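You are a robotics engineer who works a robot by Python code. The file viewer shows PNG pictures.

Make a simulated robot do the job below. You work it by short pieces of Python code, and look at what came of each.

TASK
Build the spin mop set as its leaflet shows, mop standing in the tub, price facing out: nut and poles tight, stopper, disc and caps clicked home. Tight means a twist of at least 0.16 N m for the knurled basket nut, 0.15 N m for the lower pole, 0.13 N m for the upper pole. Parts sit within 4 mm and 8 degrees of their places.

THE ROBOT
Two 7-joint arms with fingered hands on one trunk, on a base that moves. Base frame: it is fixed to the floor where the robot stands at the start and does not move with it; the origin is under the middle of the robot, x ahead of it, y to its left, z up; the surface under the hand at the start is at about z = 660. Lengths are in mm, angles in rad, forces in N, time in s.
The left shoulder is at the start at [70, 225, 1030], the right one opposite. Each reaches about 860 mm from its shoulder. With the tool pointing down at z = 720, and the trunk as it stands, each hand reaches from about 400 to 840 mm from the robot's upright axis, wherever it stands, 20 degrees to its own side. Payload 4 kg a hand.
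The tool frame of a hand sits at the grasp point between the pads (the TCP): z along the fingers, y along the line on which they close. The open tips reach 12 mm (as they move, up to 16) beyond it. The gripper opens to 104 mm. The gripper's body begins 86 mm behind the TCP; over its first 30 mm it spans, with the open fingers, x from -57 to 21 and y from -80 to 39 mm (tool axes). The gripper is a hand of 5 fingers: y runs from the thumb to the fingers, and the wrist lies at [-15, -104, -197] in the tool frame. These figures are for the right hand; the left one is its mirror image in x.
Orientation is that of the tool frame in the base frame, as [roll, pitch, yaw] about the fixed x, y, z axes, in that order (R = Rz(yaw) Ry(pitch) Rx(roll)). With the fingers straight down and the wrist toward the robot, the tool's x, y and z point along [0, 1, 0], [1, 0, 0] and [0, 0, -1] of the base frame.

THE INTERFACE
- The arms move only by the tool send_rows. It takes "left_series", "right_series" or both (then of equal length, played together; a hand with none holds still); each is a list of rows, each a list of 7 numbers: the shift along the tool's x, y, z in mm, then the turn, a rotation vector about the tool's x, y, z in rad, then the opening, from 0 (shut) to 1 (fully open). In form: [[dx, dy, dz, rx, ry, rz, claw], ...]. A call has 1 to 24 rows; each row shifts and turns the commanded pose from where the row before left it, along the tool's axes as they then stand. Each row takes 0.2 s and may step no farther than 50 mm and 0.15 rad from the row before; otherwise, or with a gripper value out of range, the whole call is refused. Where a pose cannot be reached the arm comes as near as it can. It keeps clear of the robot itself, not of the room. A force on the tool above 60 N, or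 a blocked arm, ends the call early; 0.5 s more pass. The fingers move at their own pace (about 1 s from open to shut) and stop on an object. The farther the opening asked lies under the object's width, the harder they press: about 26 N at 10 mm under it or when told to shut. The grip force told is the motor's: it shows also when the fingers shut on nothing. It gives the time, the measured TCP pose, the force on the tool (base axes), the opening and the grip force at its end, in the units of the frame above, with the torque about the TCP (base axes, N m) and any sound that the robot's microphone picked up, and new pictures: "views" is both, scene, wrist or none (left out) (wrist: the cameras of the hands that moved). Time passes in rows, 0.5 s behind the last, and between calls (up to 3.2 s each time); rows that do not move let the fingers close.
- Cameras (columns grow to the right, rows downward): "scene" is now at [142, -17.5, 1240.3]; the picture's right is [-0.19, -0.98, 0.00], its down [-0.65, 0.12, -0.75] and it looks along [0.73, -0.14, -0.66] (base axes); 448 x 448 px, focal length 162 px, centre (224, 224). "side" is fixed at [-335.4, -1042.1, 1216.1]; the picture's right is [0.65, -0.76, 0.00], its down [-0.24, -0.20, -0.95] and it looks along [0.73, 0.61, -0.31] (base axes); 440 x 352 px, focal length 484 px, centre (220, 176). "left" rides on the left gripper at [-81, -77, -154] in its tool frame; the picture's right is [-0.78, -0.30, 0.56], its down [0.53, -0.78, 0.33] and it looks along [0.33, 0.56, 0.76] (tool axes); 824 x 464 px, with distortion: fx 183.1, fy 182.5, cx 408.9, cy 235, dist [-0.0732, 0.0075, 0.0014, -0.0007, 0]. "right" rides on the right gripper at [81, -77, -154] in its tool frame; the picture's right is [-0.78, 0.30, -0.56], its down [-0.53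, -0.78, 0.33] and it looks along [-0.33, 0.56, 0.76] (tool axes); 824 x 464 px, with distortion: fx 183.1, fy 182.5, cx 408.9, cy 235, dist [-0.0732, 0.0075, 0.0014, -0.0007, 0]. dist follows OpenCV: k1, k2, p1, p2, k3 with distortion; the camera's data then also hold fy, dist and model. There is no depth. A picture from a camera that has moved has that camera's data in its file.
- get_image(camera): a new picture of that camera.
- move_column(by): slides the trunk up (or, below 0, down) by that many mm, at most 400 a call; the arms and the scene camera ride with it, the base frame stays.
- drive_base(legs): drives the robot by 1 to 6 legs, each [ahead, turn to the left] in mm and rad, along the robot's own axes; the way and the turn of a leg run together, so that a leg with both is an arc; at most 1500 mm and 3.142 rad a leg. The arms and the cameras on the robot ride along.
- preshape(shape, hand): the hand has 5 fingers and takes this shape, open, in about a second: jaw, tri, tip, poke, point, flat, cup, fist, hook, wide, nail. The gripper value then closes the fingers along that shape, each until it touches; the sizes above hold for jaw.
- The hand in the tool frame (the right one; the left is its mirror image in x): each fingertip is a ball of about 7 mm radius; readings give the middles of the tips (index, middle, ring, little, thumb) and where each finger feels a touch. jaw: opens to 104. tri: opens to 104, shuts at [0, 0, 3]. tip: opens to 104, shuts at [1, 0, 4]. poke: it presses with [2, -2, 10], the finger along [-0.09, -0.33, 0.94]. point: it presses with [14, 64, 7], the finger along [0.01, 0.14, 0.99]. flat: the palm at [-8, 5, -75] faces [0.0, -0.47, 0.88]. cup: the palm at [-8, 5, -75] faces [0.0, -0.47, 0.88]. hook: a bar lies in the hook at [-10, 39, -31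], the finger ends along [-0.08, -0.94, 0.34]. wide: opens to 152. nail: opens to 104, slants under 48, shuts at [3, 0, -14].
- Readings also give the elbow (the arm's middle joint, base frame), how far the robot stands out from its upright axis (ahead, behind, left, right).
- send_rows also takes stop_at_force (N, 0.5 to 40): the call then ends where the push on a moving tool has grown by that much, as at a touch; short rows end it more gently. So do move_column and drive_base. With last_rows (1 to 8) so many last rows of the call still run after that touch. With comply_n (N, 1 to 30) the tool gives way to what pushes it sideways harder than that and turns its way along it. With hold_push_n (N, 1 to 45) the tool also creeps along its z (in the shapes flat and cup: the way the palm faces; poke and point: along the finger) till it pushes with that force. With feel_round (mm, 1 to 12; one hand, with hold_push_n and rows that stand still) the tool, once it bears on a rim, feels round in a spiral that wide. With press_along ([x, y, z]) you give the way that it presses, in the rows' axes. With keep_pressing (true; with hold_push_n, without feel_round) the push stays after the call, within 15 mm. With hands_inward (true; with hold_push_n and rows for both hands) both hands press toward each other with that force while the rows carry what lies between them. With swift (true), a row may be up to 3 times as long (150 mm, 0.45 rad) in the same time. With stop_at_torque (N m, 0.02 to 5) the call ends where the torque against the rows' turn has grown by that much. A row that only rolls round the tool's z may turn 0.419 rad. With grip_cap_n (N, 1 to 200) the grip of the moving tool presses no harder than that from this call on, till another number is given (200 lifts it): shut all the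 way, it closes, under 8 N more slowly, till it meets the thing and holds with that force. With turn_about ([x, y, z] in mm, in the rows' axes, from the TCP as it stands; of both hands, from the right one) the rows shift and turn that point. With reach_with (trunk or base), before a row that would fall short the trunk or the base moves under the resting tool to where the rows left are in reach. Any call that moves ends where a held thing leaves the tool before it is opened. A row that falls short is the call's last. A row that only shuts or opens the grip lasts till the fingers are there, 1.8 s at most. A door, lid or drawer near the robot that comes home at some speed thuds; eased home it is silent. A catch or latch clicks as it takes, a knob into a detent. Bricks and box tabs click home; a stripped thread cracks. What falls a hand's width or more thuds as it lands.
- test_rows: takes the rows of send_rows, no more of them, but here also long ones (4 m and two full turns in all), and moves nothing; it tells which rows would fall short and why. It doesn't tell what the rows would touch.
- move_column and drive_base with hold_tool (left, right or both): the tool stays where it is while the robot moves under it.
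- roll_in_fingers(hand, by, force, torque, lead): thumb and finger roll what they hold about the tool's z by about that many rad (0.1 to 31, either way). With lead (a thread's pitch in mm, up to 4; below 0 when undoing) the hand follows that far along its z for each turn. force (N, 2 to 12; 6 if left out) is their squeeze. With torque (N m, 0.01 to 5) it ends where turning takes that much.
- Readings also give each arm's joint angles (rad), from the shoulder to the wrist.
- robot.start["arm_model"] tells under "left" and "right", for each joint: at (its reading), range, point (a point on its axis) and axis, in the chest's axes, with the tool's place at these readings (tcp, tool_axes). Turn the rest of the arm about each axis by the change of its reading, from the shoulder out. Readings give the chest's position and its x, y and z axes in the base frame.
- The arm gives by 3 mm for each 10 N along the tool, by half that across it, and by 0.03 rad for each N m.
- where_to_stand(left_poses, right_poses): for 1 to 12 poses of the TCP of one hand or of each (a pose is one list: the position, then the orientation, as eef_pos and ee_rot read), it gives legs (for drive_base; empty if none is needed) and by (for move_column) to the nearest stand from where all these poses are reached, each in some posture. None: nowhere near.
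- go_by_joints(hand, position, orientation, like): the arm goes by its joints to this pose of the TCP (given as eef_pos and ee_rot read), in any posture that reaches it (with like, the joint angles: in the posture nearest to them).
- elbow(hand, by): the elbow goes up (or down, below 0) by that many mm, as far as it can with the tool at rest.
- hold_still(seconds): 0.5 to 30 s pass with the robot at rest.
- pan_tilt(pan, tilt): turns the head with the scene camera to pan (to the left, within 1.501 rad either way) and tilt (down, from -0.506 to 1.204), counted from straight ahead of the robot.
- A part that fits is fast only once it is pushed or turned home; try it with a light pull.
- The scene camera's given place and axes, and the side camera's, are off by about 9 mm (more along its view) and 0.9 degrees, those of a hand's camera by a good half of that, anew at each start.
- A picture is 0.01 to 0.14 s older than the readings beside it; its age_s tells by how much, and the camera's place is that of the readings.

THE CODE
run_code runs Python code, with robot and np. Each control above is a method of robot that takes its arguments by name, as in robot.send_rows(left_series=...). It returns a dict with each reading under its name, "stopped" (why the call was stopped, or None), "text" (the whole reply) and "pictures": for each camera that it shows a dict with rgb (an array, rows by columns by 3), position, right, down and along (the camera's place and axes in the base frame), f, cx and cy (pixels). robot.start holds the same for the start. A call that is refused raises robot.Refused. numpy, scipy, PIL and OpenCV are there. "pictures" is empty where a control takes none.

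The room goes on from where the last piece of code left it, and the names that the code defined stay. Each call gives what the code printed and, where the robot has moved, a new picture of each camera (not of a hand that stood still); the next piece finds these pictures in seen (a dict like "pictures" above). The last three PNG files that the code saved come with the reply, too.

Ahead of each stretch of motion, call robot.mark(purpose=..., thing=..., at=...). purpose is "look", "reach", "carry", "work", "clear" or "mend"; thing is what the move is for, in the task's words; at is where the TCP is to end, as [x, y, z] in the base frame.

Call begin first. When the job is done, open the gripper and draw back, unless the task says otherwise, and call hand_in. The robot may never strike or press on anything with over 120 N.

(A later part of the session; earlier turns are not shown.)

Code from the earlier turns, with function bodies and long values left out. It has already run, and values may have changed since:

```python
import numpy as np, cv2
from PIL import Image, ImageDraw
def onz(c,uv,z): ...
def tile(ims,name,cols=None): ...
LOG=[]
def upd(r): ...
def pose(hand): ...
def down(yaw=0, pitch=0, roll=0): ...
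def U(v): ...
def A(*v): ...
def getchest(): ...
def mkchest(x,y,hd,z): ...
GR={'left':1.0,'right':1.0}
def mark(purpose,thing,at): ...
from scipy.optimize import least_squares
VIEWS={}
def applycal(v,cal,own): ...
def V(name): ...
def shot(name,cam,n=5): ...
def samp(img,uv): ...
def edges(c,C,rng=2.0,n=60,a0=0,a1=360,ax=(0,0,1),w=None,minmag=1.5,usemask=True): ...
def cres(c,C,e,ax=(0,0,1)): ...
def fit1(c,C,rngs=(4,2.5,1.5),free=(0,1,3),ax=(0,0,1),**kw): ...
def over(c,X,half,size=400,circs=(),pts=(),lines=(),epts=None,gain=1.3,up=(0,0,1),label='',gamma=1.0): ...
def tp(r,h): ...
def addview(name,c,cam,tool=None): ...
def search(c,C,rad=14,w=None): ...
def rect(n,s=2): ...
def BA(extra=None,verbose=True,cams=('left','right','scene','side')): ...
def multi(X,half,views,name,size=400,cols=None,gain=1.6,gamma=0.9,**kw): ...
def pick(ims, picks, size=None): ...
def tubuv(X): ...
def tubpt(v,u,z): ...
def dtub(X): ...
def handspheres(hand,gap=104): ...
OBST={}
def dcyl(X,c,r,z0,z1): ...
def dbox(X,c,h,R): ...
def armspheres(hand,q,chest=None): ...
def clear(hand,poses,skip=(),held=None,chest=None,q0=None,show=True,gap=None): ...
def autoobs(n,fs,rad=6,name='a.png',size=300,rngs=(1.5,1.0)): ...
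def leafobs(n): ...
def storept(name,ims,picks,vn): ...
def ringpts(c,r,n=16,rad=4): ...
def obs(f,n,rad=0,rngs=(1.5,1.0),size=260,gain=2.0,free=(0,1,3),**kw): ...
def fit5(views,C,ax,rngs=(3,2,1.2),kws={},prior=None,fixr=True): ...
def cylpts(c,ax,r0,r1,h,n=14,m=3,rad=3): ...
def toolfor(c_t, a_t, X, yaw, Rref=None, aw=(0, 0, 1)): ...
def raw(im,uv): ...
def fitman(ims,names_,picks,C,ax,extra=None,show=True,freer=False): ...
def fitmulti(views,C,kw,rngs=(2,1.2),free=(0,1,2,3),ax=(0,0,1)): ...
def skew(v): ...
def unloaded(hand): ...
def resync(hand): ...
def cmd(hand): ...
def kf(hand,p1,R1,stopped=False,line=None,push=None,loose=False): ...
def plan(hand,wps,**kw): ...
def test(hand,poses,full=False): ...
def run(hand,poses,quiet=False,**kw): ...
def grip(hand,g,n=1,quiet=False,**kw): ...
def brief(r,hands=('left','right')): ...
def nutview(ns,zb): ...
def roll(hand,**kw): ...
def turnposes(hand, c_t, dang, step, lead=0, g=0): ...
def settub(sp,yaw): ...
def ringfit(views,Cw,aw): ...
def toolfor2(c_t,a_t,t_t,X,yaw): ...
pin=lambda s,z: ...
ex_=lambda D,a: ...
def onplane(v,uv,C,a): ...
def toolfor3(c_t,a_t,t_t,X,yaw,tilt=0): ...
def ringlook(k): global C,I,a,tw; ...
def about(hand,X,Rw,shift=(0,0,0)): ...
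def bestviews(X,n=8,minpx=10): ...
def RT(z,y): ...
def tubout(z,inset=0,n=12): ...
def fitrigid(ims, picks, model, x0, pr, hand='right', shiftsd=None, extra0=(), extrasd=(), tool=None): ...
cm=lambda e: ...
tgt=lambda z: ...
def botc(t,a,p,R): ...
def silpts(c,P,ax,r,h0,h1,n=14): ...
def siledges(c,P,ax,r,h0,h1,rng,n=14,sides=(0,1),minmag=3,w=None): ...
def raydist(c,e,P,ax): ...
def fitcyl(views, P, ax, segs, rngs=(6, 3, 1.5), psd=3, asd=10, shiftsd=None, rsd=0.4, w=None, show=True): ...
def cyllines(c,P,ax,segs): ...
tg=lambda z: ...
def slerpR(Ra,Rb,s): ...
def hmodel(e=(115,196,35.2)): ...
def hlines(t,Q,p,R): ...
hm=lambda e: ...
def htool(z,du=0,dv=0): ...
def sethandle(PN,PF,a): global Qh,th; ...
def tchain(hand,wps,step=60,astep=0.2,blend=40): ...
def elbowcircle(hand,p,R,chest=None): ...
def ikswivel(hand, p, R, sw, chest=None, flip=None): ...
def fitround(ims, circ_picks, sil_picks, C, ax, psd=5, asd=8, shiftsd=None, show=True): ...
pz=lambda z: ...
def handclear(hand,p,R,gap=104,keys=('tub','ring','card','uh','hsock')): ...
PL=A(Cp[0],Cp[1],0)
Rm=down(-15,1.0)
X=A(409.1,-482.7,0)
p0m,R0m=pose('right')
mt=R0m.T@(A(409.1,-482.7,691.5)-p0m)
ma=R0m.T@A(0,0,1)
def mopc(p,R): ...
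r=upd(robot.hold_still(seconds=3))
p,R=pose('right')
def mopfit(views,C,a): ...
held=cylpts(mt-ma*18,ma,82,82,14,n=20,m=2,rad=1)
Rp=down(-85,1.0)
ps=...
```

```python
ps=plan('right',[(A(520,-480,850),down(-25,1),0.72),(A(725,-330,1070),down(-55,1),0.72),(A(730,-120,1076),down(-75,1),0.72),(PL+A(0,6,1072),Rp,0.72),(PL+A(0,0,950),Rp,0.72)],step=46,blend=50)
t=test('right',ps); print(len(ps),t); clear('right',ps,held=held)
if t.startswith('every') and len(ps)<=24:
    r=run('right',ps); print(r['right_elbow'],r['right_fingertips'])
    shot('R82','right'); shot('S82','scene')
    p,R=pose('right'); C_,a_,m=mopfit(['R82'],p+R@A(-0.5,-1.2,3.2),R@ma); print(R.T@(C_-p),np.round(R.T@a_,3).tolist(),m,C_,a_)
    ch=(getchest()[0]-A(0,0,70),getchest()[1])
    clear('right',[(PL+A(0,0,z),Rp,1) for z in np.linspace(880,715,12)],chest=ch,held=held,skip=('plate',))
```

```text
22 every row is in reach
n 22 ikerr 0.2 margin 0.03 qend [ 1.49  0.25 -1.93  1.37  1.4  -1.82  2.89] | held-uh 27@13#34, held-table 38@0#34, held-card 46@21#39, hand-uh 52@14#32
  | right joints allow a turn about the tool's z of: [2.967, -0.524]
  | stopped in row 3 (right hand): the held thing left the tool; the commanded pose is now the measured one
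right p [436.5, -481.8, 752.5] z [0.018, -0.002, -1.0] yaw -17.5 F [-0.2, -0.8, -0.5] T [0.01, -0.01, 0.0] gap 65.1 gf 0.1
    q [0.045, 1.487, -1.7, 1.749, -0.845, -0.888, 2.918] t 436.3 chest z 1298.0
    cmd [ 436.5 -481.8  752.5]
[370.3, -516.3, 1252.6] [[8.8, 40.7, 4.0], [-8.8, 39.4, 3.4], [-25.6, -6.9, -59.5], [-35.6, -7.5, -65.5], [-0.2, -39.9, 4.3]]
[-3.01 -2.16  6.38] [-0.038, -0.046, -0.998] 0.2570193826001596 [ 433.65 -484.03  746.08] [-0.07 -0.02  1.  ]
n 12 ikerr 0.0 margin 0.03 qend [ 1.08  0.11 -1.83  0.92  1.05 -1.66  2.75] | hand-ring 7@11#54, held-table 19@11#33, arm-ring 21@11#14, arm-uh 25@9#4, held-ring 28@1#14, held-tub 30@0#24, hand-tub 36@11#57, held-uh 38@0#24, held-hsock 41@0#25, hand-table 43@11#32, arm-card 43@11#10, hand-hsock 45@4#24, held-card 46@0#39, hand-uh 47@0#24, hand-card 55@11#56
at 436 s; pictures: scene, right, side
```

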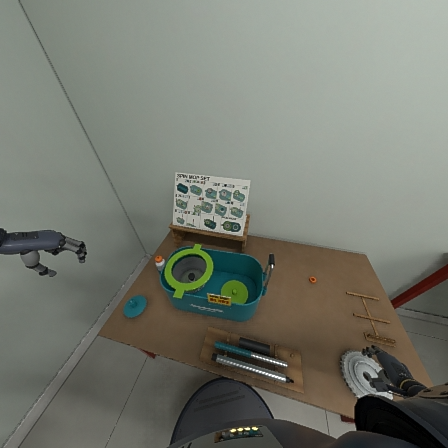

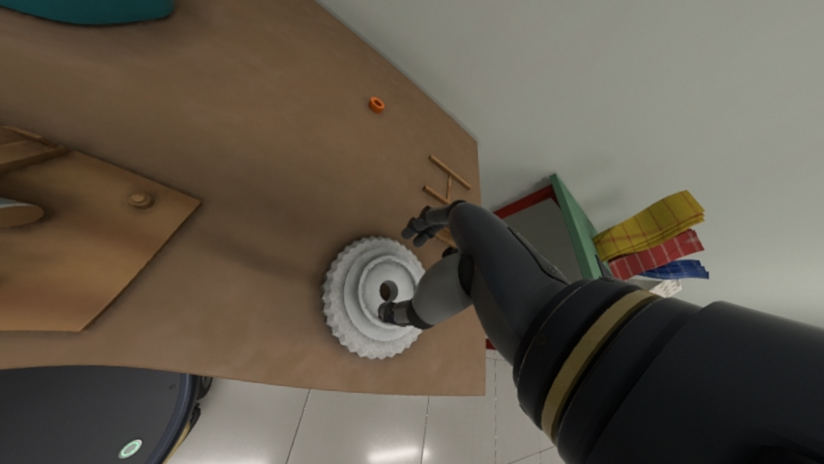

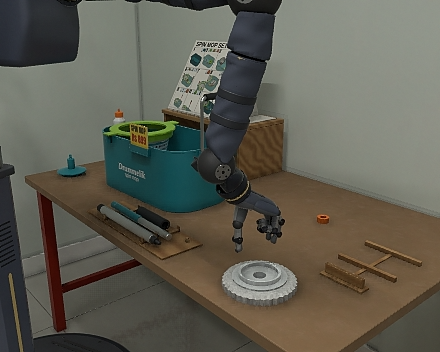

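```python
shot('D82','side')
hp=onz(V('R82'),(388,291),682); print(hp)
Cm,E=fitmulti(['R82','D82','S82'],np.r_[hp,14.2],dict(n=40,w=(1,1,1)),rngs=(3,2,1.2),free=(0,1))
C_,a_,m=mopfit(['R82','D82'],Cm[:3]+A(0,0,9.5),A(0,0,1)); print(C_,a_,m)
I=multi(Cm[:3],90,['R82','D82','S82'],'a.png',size=600,gain=1.1,circs=[tuple(Cm),tuple(C_)+(45.6,)])
for r_ in LOG:
    if r_.get('right_shape')=='tip' or r_.get('left_shape')=='tip':
        h='right' if r_['right_shape']=='tip' else 'left'; 
        if 15<r_[h+'_finger_gap']<60: print(r_['time_s'],h,r_[h+'_finger_gap'],r_[h+'_grasp_force'],r_[h+'_fingertips'][0],r_[h+'_fingertips'][4],r_.get(h+'_touch'))
```

```text
[ 423.57 -504.08  682.  ]
[ 424.18 -505.09  682.     14.2 ] {'R82': (37, 0.18), 'D82': (40, 0.29), 'S82': (35, 0.29)}
[ 424.43 -505.13  690.79] [-0.01  0.    1.  ] 0.16546963380325153
123.4 right 45.2 0.0 [1.1, 26.8, 3.9] [0.1, -31.9, 2.4] None
124.9 right 28.1 14.9 [0.2, 18.7, 3.5] [0.1, -23.1, 2.9] [[0.7, 14.9, 4.3], None, None, None, [0.8, -18.1, 2.7]]
130.1 right 27.7 14.7 [0.2, 18.7, 3.5] [-0.5, -21.9, 2.9] [[0.2, 15.1, 3.1], None, None, None, [0.2, -17.5, 3.0]]
132.6 right 27.8 14.4 [0.4, 18.5, 3.9] [-0.5, -21.9, 2.9] [[0.3, 14.9, 3.9], None, None, None, [1.2, -16.6, 3.4]]
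168.6 right 35.2 0.1 [6.8, 23.1, 3.2] [-5.9, -25.3, 3.8] None
230.3 right 33.3 0.0 [0.1, 24.4, 3.3] [0.4, -26.8, 3.8] None
231.5 right 36.4 0.0 [-0.3, 26.3, 4.1] [-0.2, -28.1, 3.1] None
267.9 right 31.9 0.1 [8.8, 24.6, 3.2] [-7.3, -24.7, 3.6] None
269.5 right 50.3 0.1 [0.7, 33.4, 4.8] [-0.1, -34.0, 3.1] None
at 436 s; pictures: a.png
```

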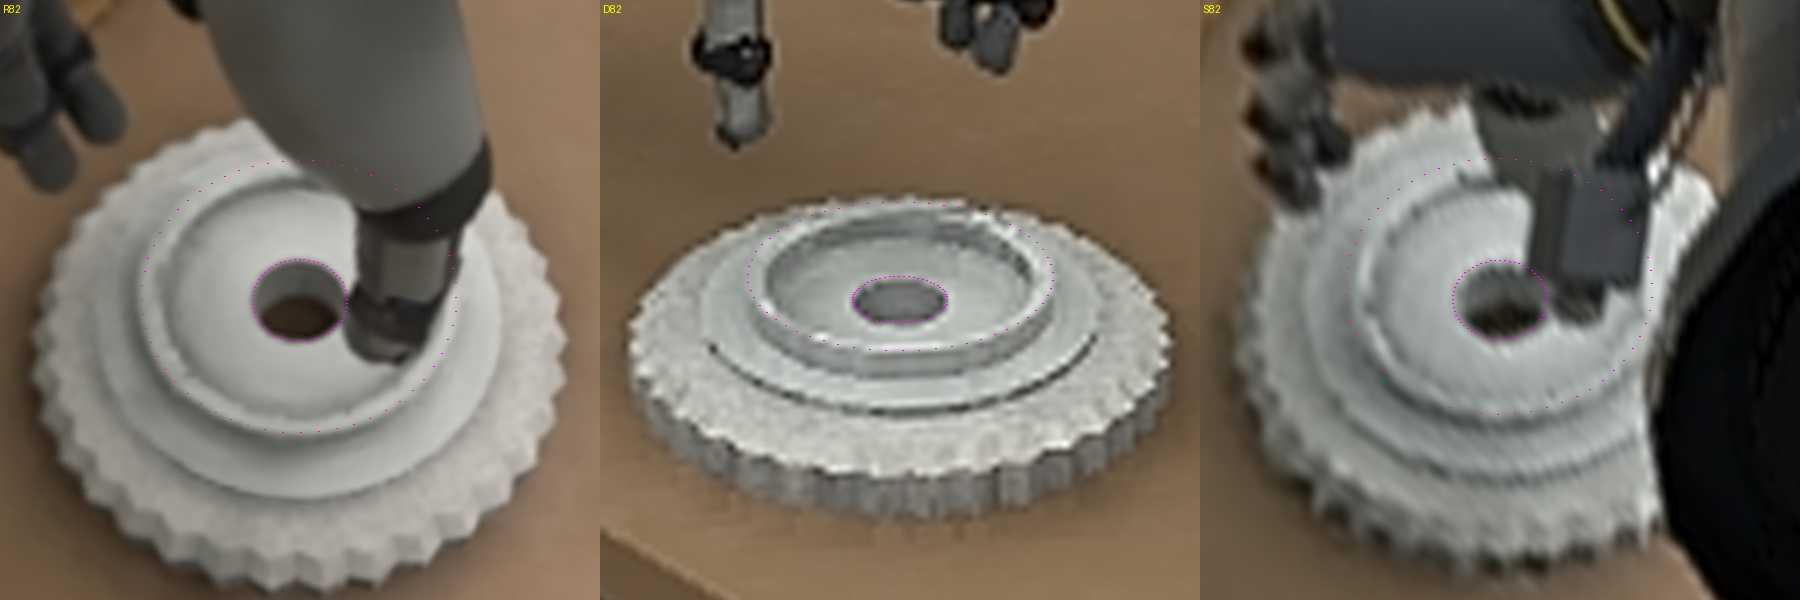

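```python
MP=A(424.3,-505.1,0); PIT=-16.5
def moptool(c,yaw,dz=0,pit=PIT):
    R=down(yaw,pit); e=-A(np.cos(np.radians(yaw)),np.sin(np.radians(yaw)),0)
    mid=A(c[0],c[1],0)+e*29.9+A(0,0,689.3-20.7*np.tan(np.radians(-pit))+dz); return mid-R@A(0,-1.5,3.3),R
for yw in (-30,-15,0,15,30,45): print(yw,handclear('right',*moptool(PL,yw,22+8),gap=40))
for z in (1298,1230):
  ch=mkchest(160.8,0.7,15,z)
  for yw in (0,15):
    for sw in (30,60,90):
        p_,R_=moptool(PL,yw,30); q=ikswivel('right',p_,R_,sw,ch,flip=False); print(z,yw,sw,end=' ')
        if q is not None: clear('right',[(p_,R_,0.4)],q0=q,chest=ch,skip=('plate','table'))
        else: print(None)
```

```text
-30 {'tub': (34, 53), 'ring': (19, 57), 'card': (24, 56), 'uh': (61, 31), 'hsock': (64, 31)}
-15 {'tub': (34, 53), 'ring': (25, 57), 'card': (23, 56), 'uh': (62, 31), 'hsock': (64, 31)}
0 {'tub': (37, 53), 'ring': (39, 57), 'card': (31, 56), 'uh': (61, 51), 'hsock': (59, 51)}
15 {'tub': (31, 57), 'ring': (61, 57), 'card': (15, 57), 'uh': (46, 56), 'hsock': (54, 51)}
30 {'tub': (26, 57), 'ring': (86, 40), 'card': (4, 57), 'uh': (30, 56), 'hsock': (48, 53)}
45 {'tub': (24, 57), 'ring': (83, 40), 'card': (-1, 57), 'uh': (19, 56), 'hsock': (43, 53)}
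1298 0 30 n 1 ikerr 0.0 margin 0.64 qend [ 0.32  0.24 -0.65  1.3   0.11 -1.19  0.86] | hand-card 31@0#56, arm-card 32@0#14, hand-tub 37@0#53, hand-ring 39@0#57, arm-uh 48@0#12, arm-tub 57@0#12, hand-hsock 59@0#51
1298 0 60 n 1 ikerr 0.0 margin 0.83 qend [ 0.57  0.42 -1.16  1.3   0.38 -1.11  1.21] | arm-uh 29@0#10, hand-card 31@0#56, arm-card 32@0#14, hand-tub 37@0#53, hand-ring 39@0#57, hand-hsock 59@0#51
1298 0 90 n 1 ikerr 0.0 margin 0.83 qend [ 0.91  0.46 -1.73  1.3   0.62 -0.95  1.54] | arm-uh 14@0#8, hand-card 31@0#56, arm-card 32@0#14, hand-tub 37@0#53, hand-ring 39@0#57, hand-hsock 59@0#51
1298 15 30 n 1 ikerr 0.0 margin 0.65 qend [ 0.3   0.25 -0.6   1.3   0.2  -1.12  0.54] | hand-card 15@0#57, hand-tub 31@0#57, arm-uh 32@0#12, hand-uh 46@0#56, arm-card 47@0#14, hand-hsock 54@0#51, arm-tub 57@0#12
1298 15 60 n 1 ikerr 0.0 margin 0.86 qend [ 0.55  0.45 -1.11  1.3   0.44 -1.02  0.89] | hand-card 15@0#57, arm-uh 20@0#10, hand-tub 31@0#57, hand-uh 46@0#56, arm-card 47@0#14, hand-hsock 54@0#51
1298 15 90 n 1 ikerr 0.0 margin 0.87 qend [ 0.89  0.51 -1.7   1.3   0.64 -0.85  1.24] | arm-uh 2@0#10, hand-card 15@0#57, hand-tub 31@0#57, hand-uh 46@0#56, arm-card 47@0#14, hand-hsock 54@0#51
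1230 0 30 n 1 ikerr 0.0 margin 0.61 qend [ 0.33  0.28 -0.62  1.52  0.14 -1.4   0.85] | hand-card 31@0#56, arm-card 32@0#14, hand-tub 37@0#53, hand-ring 39@0#57, arm-uh 46@0#12, arm-tub 48@0#10, hand-hsock 59@0#51
1230 0 60 n 1 ikerr 0.0 margin 0.71 qend [ 0.62  0.51 -1.12  1.52  0.44 -1.29  1.22] | arm-uh 23@0#10, hand-card 31@0#56, arm-card 32@0#14, hand-tub 37@0#53, hand-ring 39@0#57, arm-tub 59@0#12, hand-hsock 59@0#51
1230 0 90 n 1 ikerr 0.0 margin 0.84 qend [ 1.02  0.56 -1.72  1.52  0.68 -1.1   1.55] | arm-uh 6@0#8, hand-card 31@0#56, arm-card 32@0#14, hand-tub 37@0#53, hand-ring 39@0#57, hand-hsock 59@0#51
1230 15 30 n 1 ikerr 0.0 margin 0.67 qend [ 0.31  0.3  -0.57  1.53  0.23 -1.33  0.55] | hand-card 15@0#57, arm-uh 30@0#12, hand-tub 31@0#57, hand-uh 46@0#56, arm-card 47@0#14, arm-tub 48@0#12, hand-hsock 54@0#51
1230 15 60 n 1 ikerr 0.0 margin 0.81 qend [ 0.59  0.54 -1.08  1.53  0.49 -1.2   0.91] | hand-card 15@0#57, arm-uh 16@0#10, hand-tub 31@0#57, hand-uh 46@0#56, arm-card 47@0#14, hand-hsock 54@0#51, arm-tub 57@0#12
1230 15 90 n 1 ikerr 0.0 margin 0.88 qend [ 1.    0.6  -1.69  1.53  0.7  -0.99  1.26] | arm-uh -3@0#10, hand-card 15@0#57, hand-tub 31@0#57, hand-uh 46@0#56, arm-card 47@0#14, hand-hsock 54@0#51
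at 436 s; pictures: none, as the robot has not moved
```

```python
pg,Rg=moptool(MP,-8)
mark('mend','mop head',pg)
r=upd(robot.preshape(shape='tip',hand='right')); GR['right']=1.0
ps=plan('right',[(pg+A(0,0,30),Rg,0.38)],step=20,astep=0.08)
print(test('right',ps+[(pg,Rg,0.38)]))
r=run('right',ps+[ps[-1]]*2); print(r['right_fingertips'])
shot('R83','right'); shot('D83','side')
p,R=pose('right'); tips=[p+R@A(*r['right_fingertips'][i]) for i in (0,4)]
for t_ in tips: print(t_,t_[:2]-MP[:2],np.linalg.norm(t_[:2]-MP[:2]))
I=multi(MP+A(-20,0,695),60,['R83','D83'],'a.png',size=700,gain=1.1,circs=[tuple(Cm),tuple(C_)+(45.6,)],pts=tips+[A(t_[0],t_[1],682) for t_ in tips])
```

```text
every row is in reach
  | right joints allow a turn about the tool's z of: [3.491, 0.0]
right p [397.2, -503.0, 714.7] z [-0.282, 0.036, -0.959] yaw -7.9 F [0.6, 0.4, 0.6] T [0.0, 0.01, 0.01] gap 37.0 gf 0.1
    q [0.063, 1.466, -1.691, 1.562, -1.018, -0.452, 2.985] t 439.5 chest z 1299.5 mean force [-0.01, 0.0, 0.0]
    cmd [ 397.15 -502.41  715.16]
[[0.1, 26.0, 4.2], [-8.8, -3.9, -47.6], [-24.5, -7.4, -55.8], [-36.3, -7.2, -61.8], [0.4, -27.2, 3.9]]
[ 420.72 -506.17  703.27] [-3.58 -1.07] 3.739870420857352
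[ 370.33 -498.88  718.7 ] [-53.97   6.22] 54.33164017742394
at 440 s; pictures: scene, right, side, a.png
```

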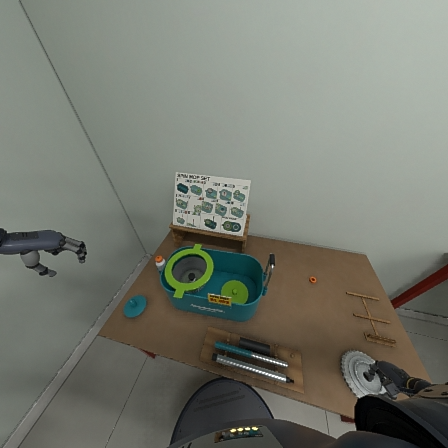

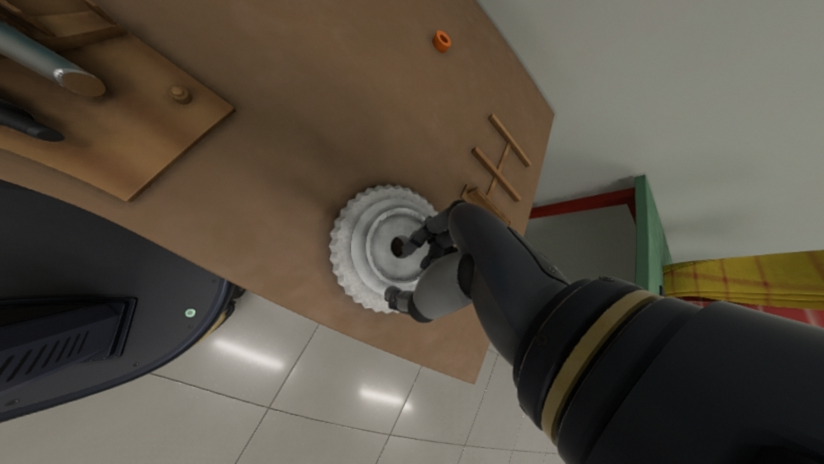

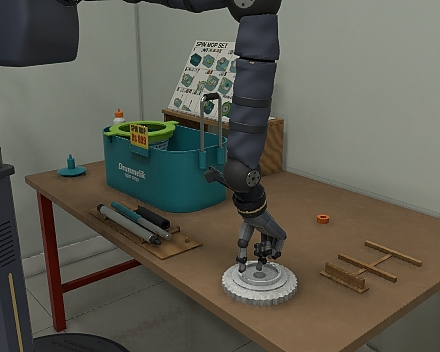

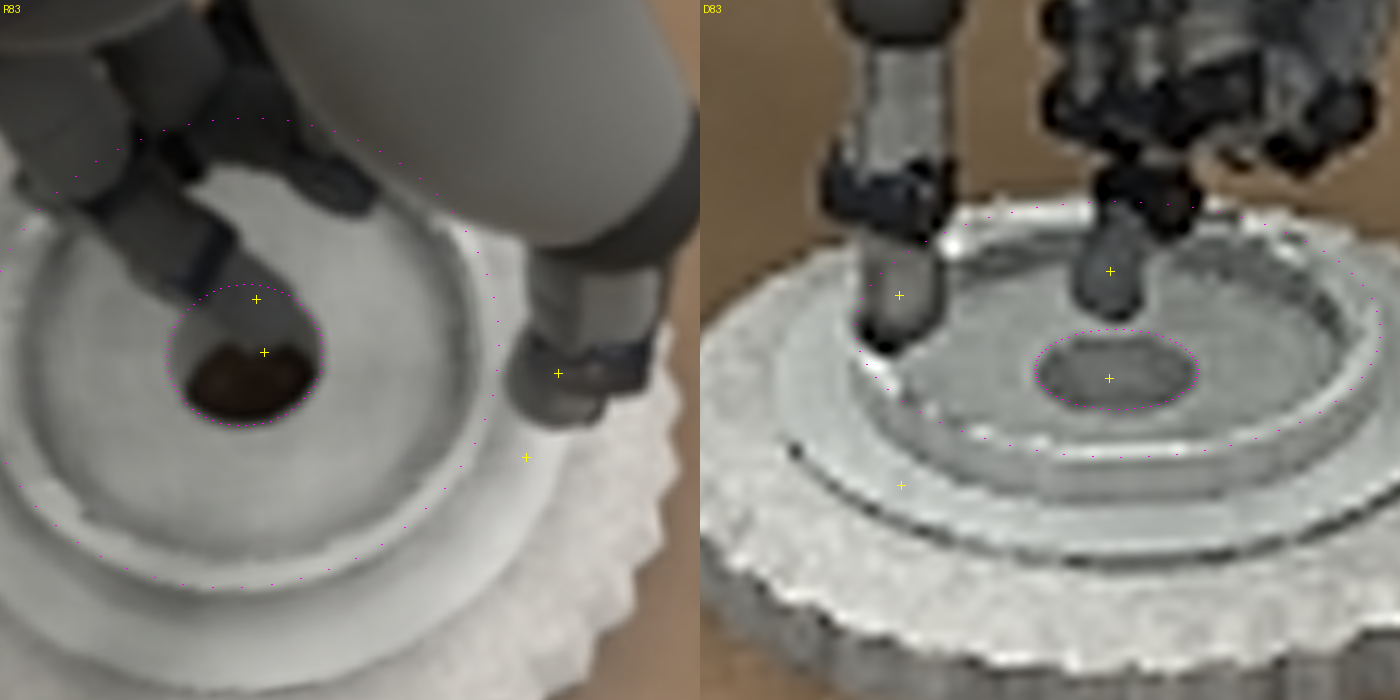

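```python
p,R=cmd('right'); d=A(-0.9,0.8,0)
ps=[(p+d-A(0,0,z),R,0.38) for z in (6,12,17,21,24,26,28,30,32)]
r=run('right',ps,stop_at_force=2.5); print(r['right_fingertips'])
p,R=cmd('right'); print(p-pg)
```

```text
| right joints allow a turn about the tool's z of: [2.967, 0.0]
  | stopped in row 9 (right hand): the force on the tool changed by as much as was asked; the commanded pose now lies on the row's line, as far along as the tool got
right p [396.2, -501.1, 685.5] z [-0.283, 0.034, -0.959] yaw -7.9 F [0.2, 0.1, 0.8] T [-0.03, 0.01, -0.03] gap 38.1 gf 0.1
    q [-0.023, 1.374, -1.597, 1.45, -1.044, -0.436, 3.007] t 442.1 chest z 1299.3 touch [[0.7, 38.8, -18.4], None, None, None, [0.3, -25.8, 9.7]]
    cmd [ 396.22 -501.35  685.5 ]
[[0.3, 26.7, 4.5], [-9.0, -4.1, -46.6], [-25.6, -7.7, -54.9], [-36.3, -7.2, -61.8], [0.2, -27.7, 3.3]]
[-0.83 -0.08 -0.41]
at 442 s; pictures: scene, right, side
```

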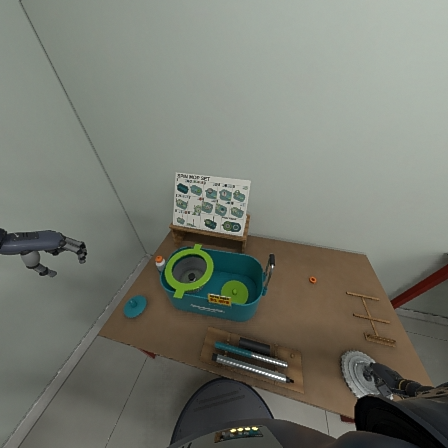

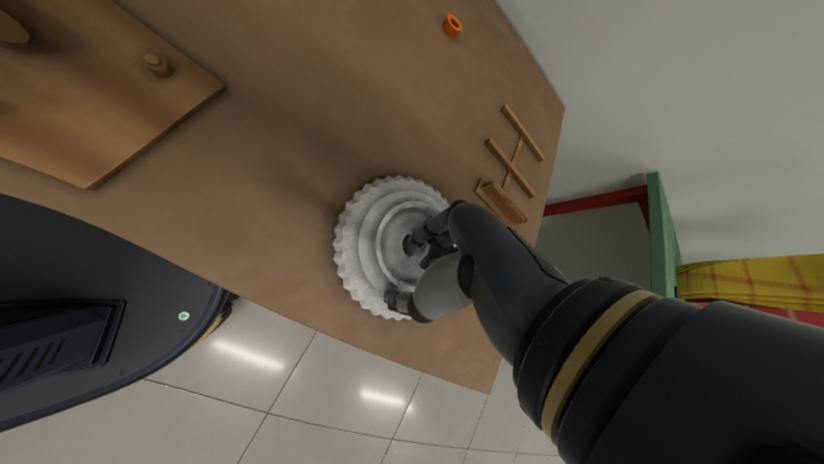

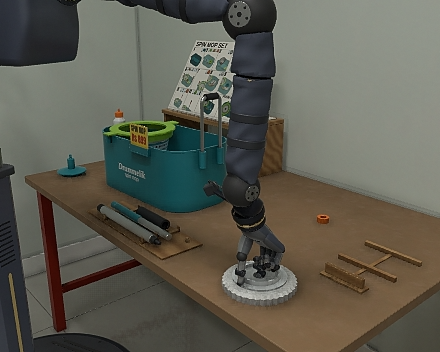

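```python
p,R=cmd('right')
r=run('right',[(p+A(0,0,0.8),R,0.38)],quiet=True)
r=grip('right',0.0,grip_cap_n=15); print(r['right_fingertips'])
shot('R84','right'); shot('D84','side')
p0m,R0m=pose('right'); mt=R0m.T@(MP+A(0,0,691)-p0m); ma=R0m.T@A(0,0,1)
p,R=cmd('right')
r=run('right',[(p+A(0,0,z),R,0) for z in (3,10,20,20,20)]); print(r['right_fingertips'])
shot('R85','right'); shot('D85','side')
for n in ('R84','R85'):
    p_,R_=VIEWS[n]['tool']; C_,a_,m=mopfit([n],p_+R_@mt,R_@ma); print(n,R_.T@(C_-p_),np.round(R_.T@a_,3).tolist(),m,C_,np.round(a_,3).tolist())
tile([over(V(n),MP+A(-15,0,z),75,600,gain=1.1,circs=mopc(*VIEWS['R'+n[1:]]['tool'])) for n,z in (('R84',690),('D84',690),('R85',710),('D85',710))],'a.png',2)
```

```text
| right joints allow a turn about the tool's z of: [3.491, 0.0]
right p [395.9, -500.7, 688.8] z [-0.287, 0.035, -0.957] yaw -8.0 F [-0.9, 0.5, 5.3] T [0.05, 0.18, -0.03] gap 26.9 gf 0.1
    q [-0.021, 1.379, -1.597, 1.459, -1.038, -0.431, 3.002] t 443.8 chest z 1298.6 mean force [-0.11, 0.14, 2.54] touch [[1.1, 19.3, 5.9], None, None, None, [-0.7, -25.7, 11.5]]
    cmd [ 396.14 -501.    686.78]
[[-0.1, 22.6, 4.0], [-9.0, -4.1, -46.6], [-25.6, -7.7, -54.9], [-36.3, -7.2, -61.8], [-0.2, -22.5, 3.5]]
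  | right joints allow a turn about the tool's z of: [2.793, 0.0]
right p [395.8, -500.0, 707.5] z [-0.284, 0.032, -0.958] yaw -7.8 F [0.0, -0.5, -1.7] T [0.03, 0.04, -0.05] gap 25.5 gf 14.6
    q [-0.026, 1.438, -1.595, 1.532, -1.014, -0.445, 2.972] t 445.3 chest z 1299.0 mean force [-0.33, 0.14, -0.69] touch [[0.6, 18.2, 5.1], None, None, None, [0.8, -15.9, 4.4]]
    cmd [ 396.06 -500.74  706.99]
[[0.0, 22.2, 4.3], [-7.4, -3.9, -56.3], [-24.9, -5.9, -62.6], [-36.0, -6.6, -69.2], [0.0, -19.3, 3.1]]
R84 [  0.11  26.4  -11.51] [0.014, -0.294, -0.956] 0.16583445035733835 [ 424.25 -504.5   692.18] [-0.002, 0.019, 1.0]
R85 [ 0.19 28.54 -8.68] [0.056, -0.262, -0.963] 0.18007352465041418 [ 425.39 -503.82  707.67] [0.032, 0.059, 0.998]
at 445 s; pictures: scene, right, side, a.png
```

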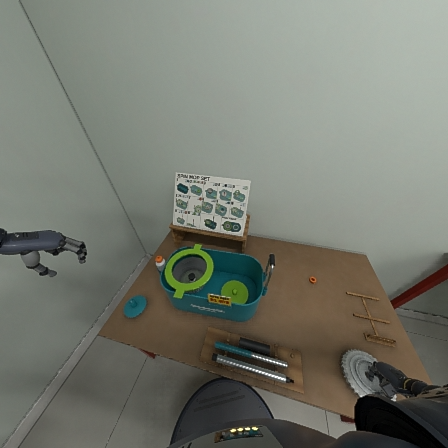

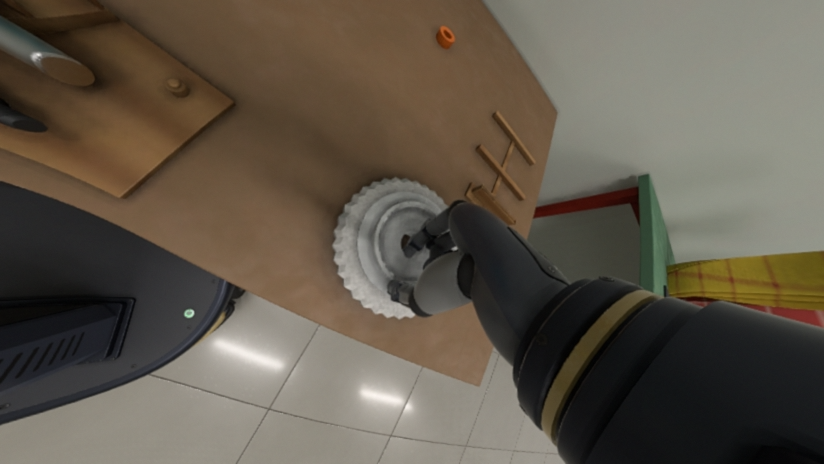

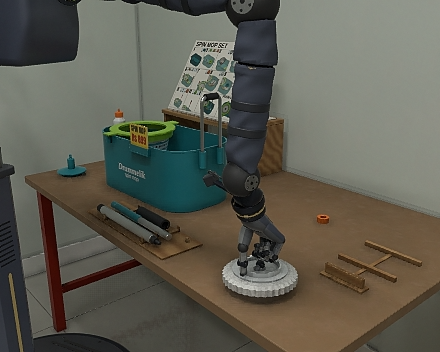

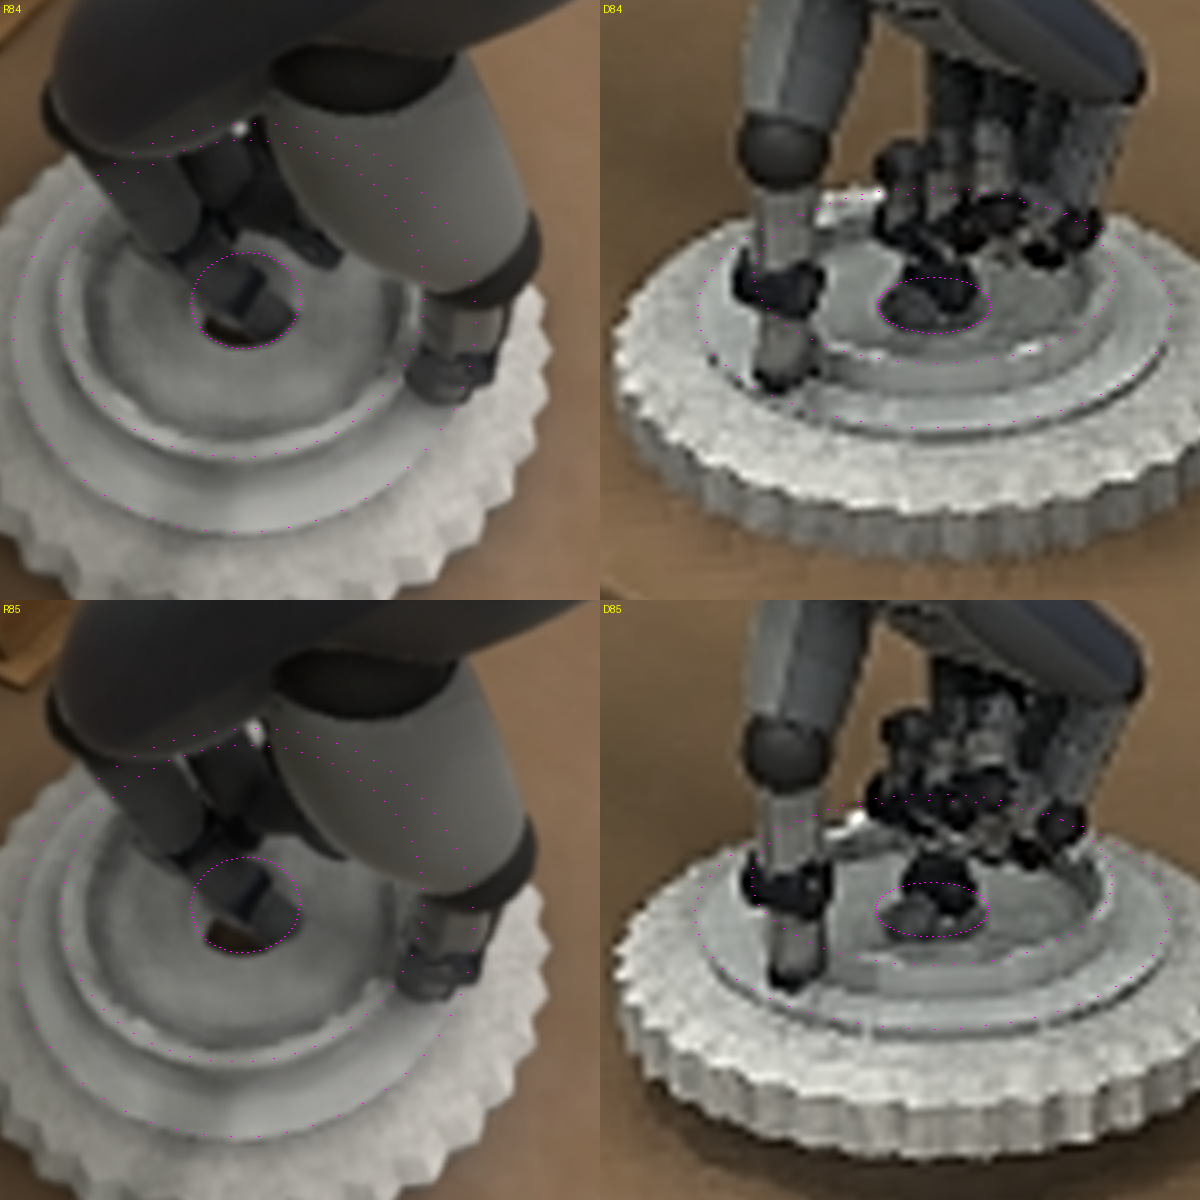

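```python
mt,ma=R_.T@(C_-p_),R_.T@a_
p,R=cmd('right')
mark('carry','mop head',moptool(PL,-8,30)[0])
pl,Rl=toolfor(mt,ma,A(620,-410,722),0,Rref=R)
ps=plan('right',[(pl,Rl,0)],step=40); print(test('right',ps))
r=run('right',ps); print(r['right_fingertips'])
shot('R86','right'); shot('D86','side')
p_,R_=pose('right'); C_,a_,m=mopfit(['R86'],p_+R_@mt,R_@ma); print(R_.T@(C_-p_),np.round(R_.T@a_,3).tolist(),m,C_,np.round(a_,3).tolist())
C_,a_,m=mopfit(['R86','D86'],p_+R_@mt,R_@ma); print(R_.T@(C_-p_),np.round(R_.T@a_,3).tolist(),m,C_,np.round(a_,3).tolist())
tile([over(V(n),C_,90,600,gain=1.1,circs=mopc(p_,R_)) for n in ('R86','D86')],'a.png',2)
```

```text
every row is in reach
  | right joints allow a turn about the tool's z of: [2.793, -1.745]
right p [591.7, -405.4, 721.1] z [-0.255, 0.089, -0.963] yaw -7.0 F [0.3, -0.1, -1.2] T [0.03, 0.04, 0.02] gap 25.3 gf 15.0
    q [0.654, 1.323, -1.794, 1.492, 0.276, -0.265, 1.745] t 447.1 chest z 1299.0 touch [[-0.5, 18.2, 5.2], None, None, None, [-0.2, -16.3, 5.3]]
    cmd [ 590.55 -406.04  721.02]
[[0.0, 22.2, 4.3], [-7.4, -3.1, -58.6], [-25.4, -5.1, -65.1], [-37.3, -6.2, -70.7], [0.0, -19.3, 3.1]]
[ 0.12 29.88 -8.2 ] [0.049, -0.266, -0.963] 0.1557428916237856 [ 622.41 -409.5   721.12] [-0.003, -0.006, 1.0]
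[-0.33 30.17 -7.24] [0.029, -0.273, -0.961] 0.2751232238493867 [ 622.38 -409.9   720.09] [-0.013, -0.024, 1.0]
at 447 s; pictures: scene, right, side, a.png
```

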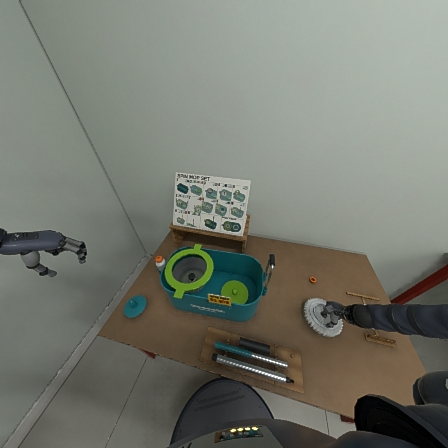

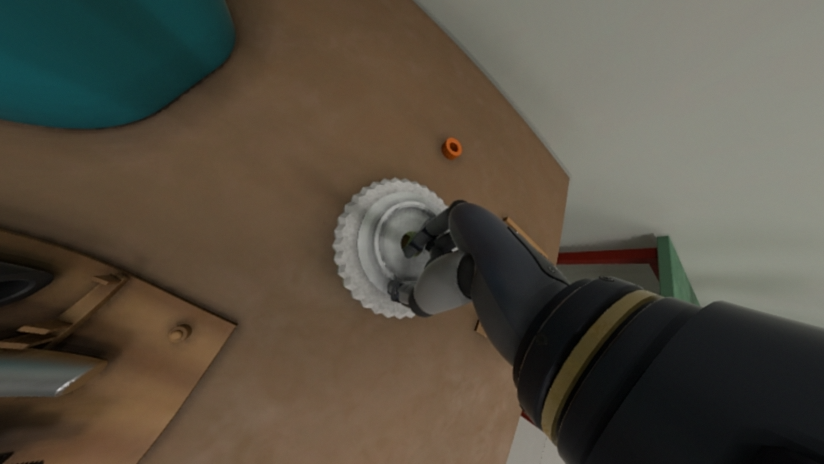

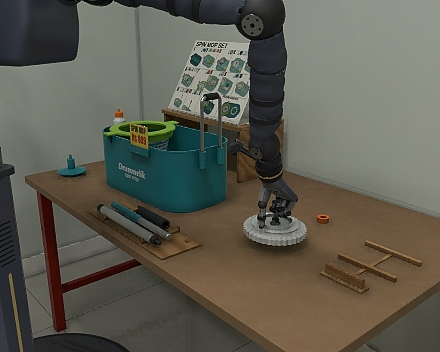

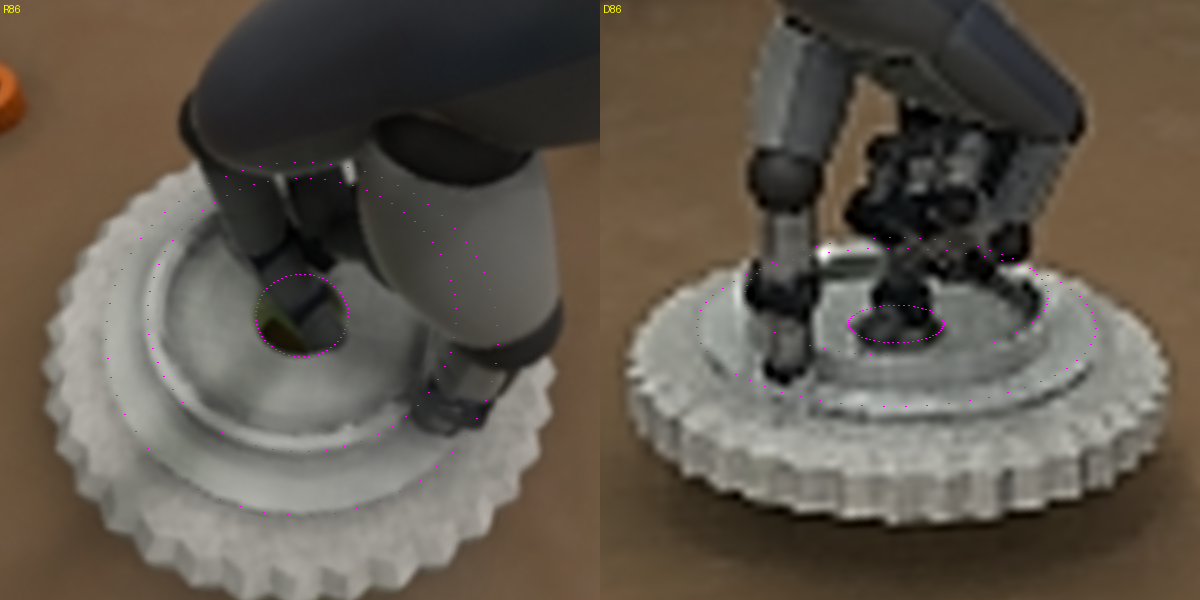

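```python
def rawcrop(n,box,s=5,g=1.2):
    a=np.clip(np.asarray(VIEWS[n]['rgb'],np.float32)*g,0,255).astype(np.uint8); return Image.fromarray(a).crop(box).resize(((box[2]-box[0])*s,(box[3]-box[1])*s),Image.BICUBIC)
r=upd(robot.hold_still(seconds=2)); print(r['right_touch'],r['right_finger_gap'],r['right_fingertips']); shot('R87','right'); shot('D87','side')
box=(325,170,465,325); ims=[rawcrop(n,box,4) for n in ('R84','R85','R86','R87')]
for im in ims:
    d=ImageDraw.Draw(im)
    for x in range(0,im.width,40):
        for y in range(0,im.height,40): d.point((x,y),fill=(255,0,255)); d.point((x+1,y),fill=(255,0,255))
tile(ims,'a.png',2)
def gm(n):
    a=np.asarray(VIEWS[n]['rgb'],np.float32).mean(2); a=np.log(a+10); return (cv2.GaussianBlur(a,(0,0),0.8)-cv2.GaussianBlur(a,(0,0),3)).astype(np.float32)
def shiftof(n0,n1,b):
    A0,A1=gm(n0),gm(n1); t=A0[b[1]:b[3],b[0]:b[2]]; w=np.array([[1,0,b[0]],[0,1,b[1]]],np.float32)
    try: c,w=cv2.findTransformECC(t,A1,w,cv2.MOTION_TRANSLATION,(3,100,1e-5),None,1); return np.round(w[:,2]-np.array(b[:2]),2).tolist(),round(c,2)
    except Exception as e: return None
for a_n,b_n in (('R85','R86'),('R86','R87')):
    print(a_n,b_n,[shiftof(a_n,b_n,b) for b in ((328,215,350,290),(355,172,425,195),(345,295,385,322),(385,275,420,312),(395,230,412,262))])
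p_,R_=pose('right'); C_,a_,m=mopfit(['R87'],p_+R_@mt,R_@ma); print(R_.T@(C_-p_),np.round(R_.T@a_,3).tolist(),m)
```

```text
[[-0.7, 17.8, 4.9], None, None, None, [-1.3, -16.3, 4.4]] 25.1 [[0.0, 22.2, 4.3], [-7.4, -3.1, -58.6], [-25.4, -5.1, -65.1], [-37.3, -6.2, -70.7], [-0.8, -19.5, 3.7]]
R85 R86 [([-0.06, 0.04], 0.97), ([-0.33, 0.42], 0.97), ([-0.08, -0.04], 0.99), ([0.02, 0.02], 0.97), ([0.17, -0.15], 0.95)]
R86 R87 [([0.02, 0.93], 0.98), ([-0.94, 0.1], 0.98), ([0.72, 0.54], 0.98), ([0.35, 0.03], 0.99), ([-0.16, -0.05], 1.0)]
[ 0.52 28.94 -8.82] [0.057, -0.265, -0.963] 0.1197424646977187
at 449 s; pictures: scene, side, a.png
```

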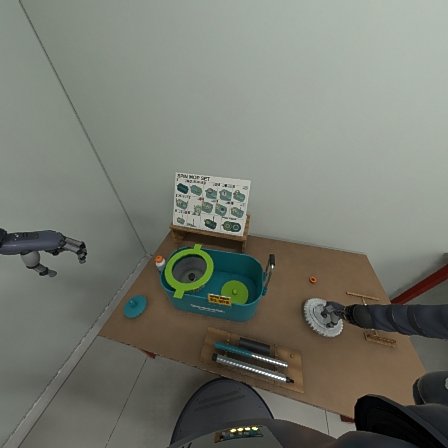

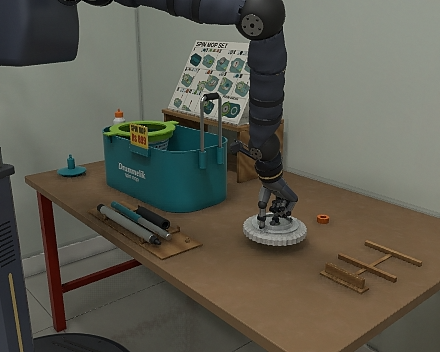

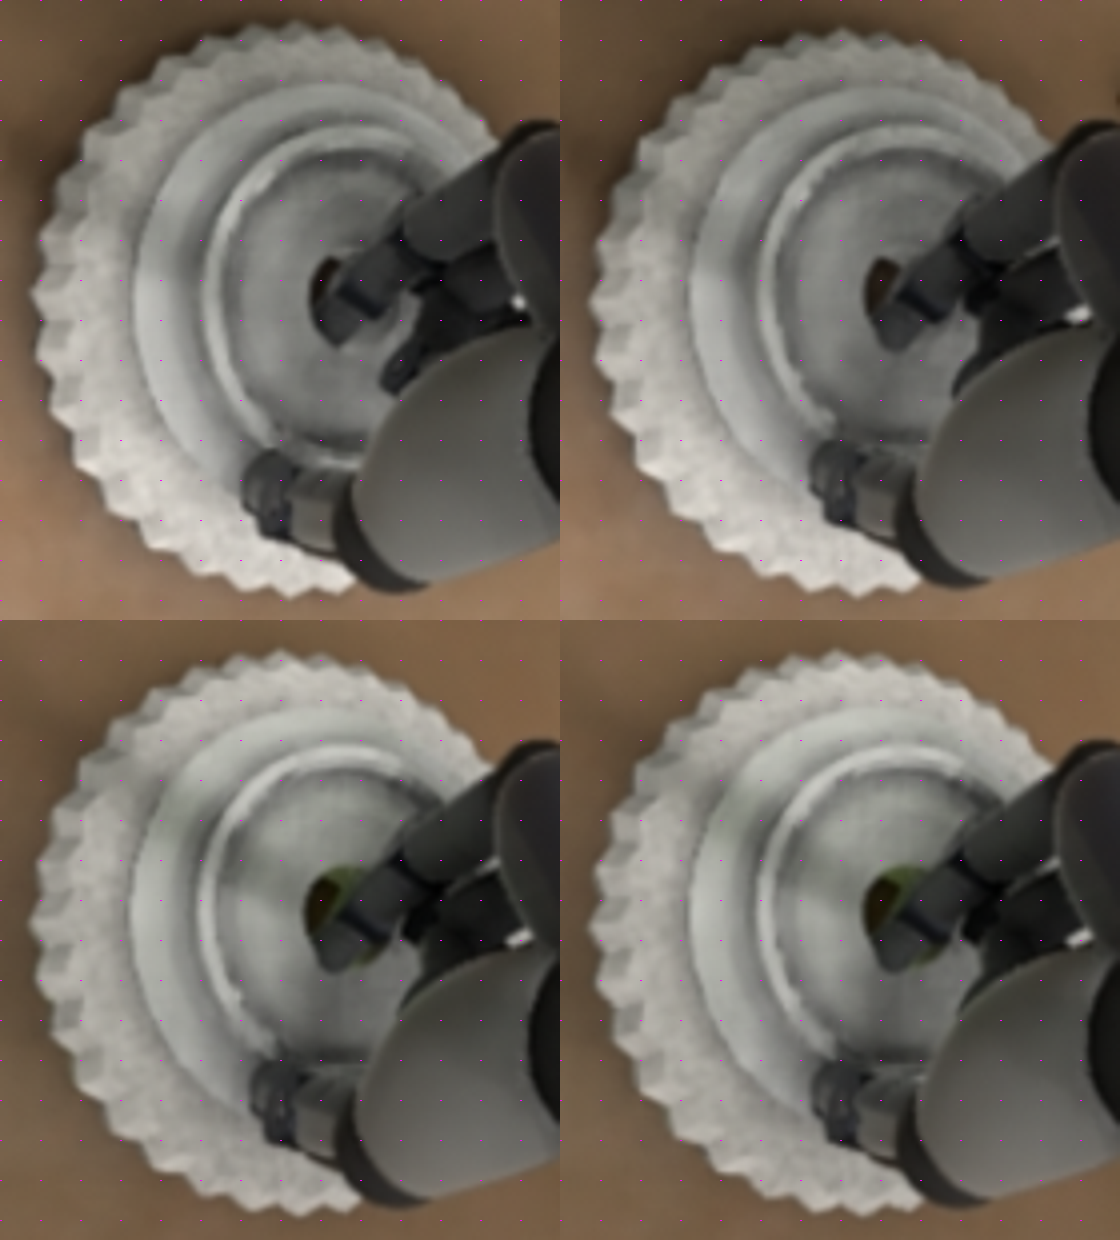

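```python
mt=A(0.4,29.1,-8.6); ma=U(A(0.054,-0.265,-0.963)); held=cylpts(mt-ma*18,ma,82,82,14,n=20,m=2,rad=1)
Rq=cmd('right')[1]; mp=lambda X: toolfor(mt,ma,X,0,Rref=Rq)+(0,)
ps=plan('right',[mp(A(730,-340,1075)),mp(A(735,-120,1080)),mp(PL+A(0,6,1076)),mp(PL+A(0,0,930))],step=38,blend=55)
ps2=[mp(PL+A(0,0,z)) for z in (910,880,850,820,795,772,755,744,744)]
t=test('right',ps); print(len(ps),t,test('right',ps[1::2]+ps2)); q=clear('right',ps,held=held,gap=28)
if t.startswith('every') and len(ps)<=24:
    r=run('right',ps); print(r['right_elbow'],r['right_fingertips'])
    if not r['stopped']:
        clear('right',ps2+[mp(PL+A(0,0,720))],held=held,gap=28,skip=('plate',))
        shot('R88','right'); p_,R_=pose('right'); C_,a_,m=mopfit(['R88'],p_+R_@mt,R_@ma); print(R_.T@(C_-p_),np.round(R_.T@a_,3).tolist(),m,C_,np.round(a_,3).tolist())
```

```text
23 every row is in reach every row is in reach
n 23 ikerr 0.1 margin 0.43 qend [ 1.23  0.68 -1.63  1.87  0.85 -1.37  1.71] | held-uh 34@17#20, held-card 45@22#35, held-table 46@0#37, held-ring 51@22#30, hand-uh 51@15#16, held-tub 58@22#20
  | right joints allow a turn about the tool's z of: [1.745, -4.014]
right p [677.5, 0.0, 928.5] z [-0.254, 0.093, -0.963] yaw -7.0 F [-1.0, -0.9, -1.9] T [-0.01, 0.0, 0.02] gap 24.5 gf 15.3
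    q [1.265, 0.686, -1.677, 1.868, 0.86, -1.344, 1.726] t 454.2 chest z 1298.7 touch [[0.1, 17.9, 5.9], None, None, None, [-0.9, -16.0, 3.8]]
    cmd [677.05  -0.82 929.43]
[583.5, -320.8, 1218.8] [[-0.3, 21.7, 4.3], [-7.4, -3.1, -58.6], [-25.4, -5.1, -65.1], [-37.3, -6.2, -70.7], [-0.8, -19.5, 3.7]]
n 10 ikerr 0.2 margin 0.68 qend [ 0.94  0.47 -1.8   1.33  0.6  -0.95  1.77] | arm-uh 15@6#10, hand-card 25@9#56, held-ring 26@1#30, arm-card 26@9#14, held-table 27@9#20, hand-tub 30@9#53, held-tub 32@1#20, held-uh 39@0#0, held-hsock 41@2#19, hand-table 41@9#16, hand-ring 44@9#57, held-card 45@0#15, hand-hsock 56@9#51, arm-tub 57@9#14, hand-uh 58@1#51
[ 1.06 28.65 -9.73] [0.072, -0.256, -0.964] 0.1833556095231548 [707.55  -3.2  930.37] [0.009, 0.012, 1.0]
at 454 s; pictures: scene, right, side
```

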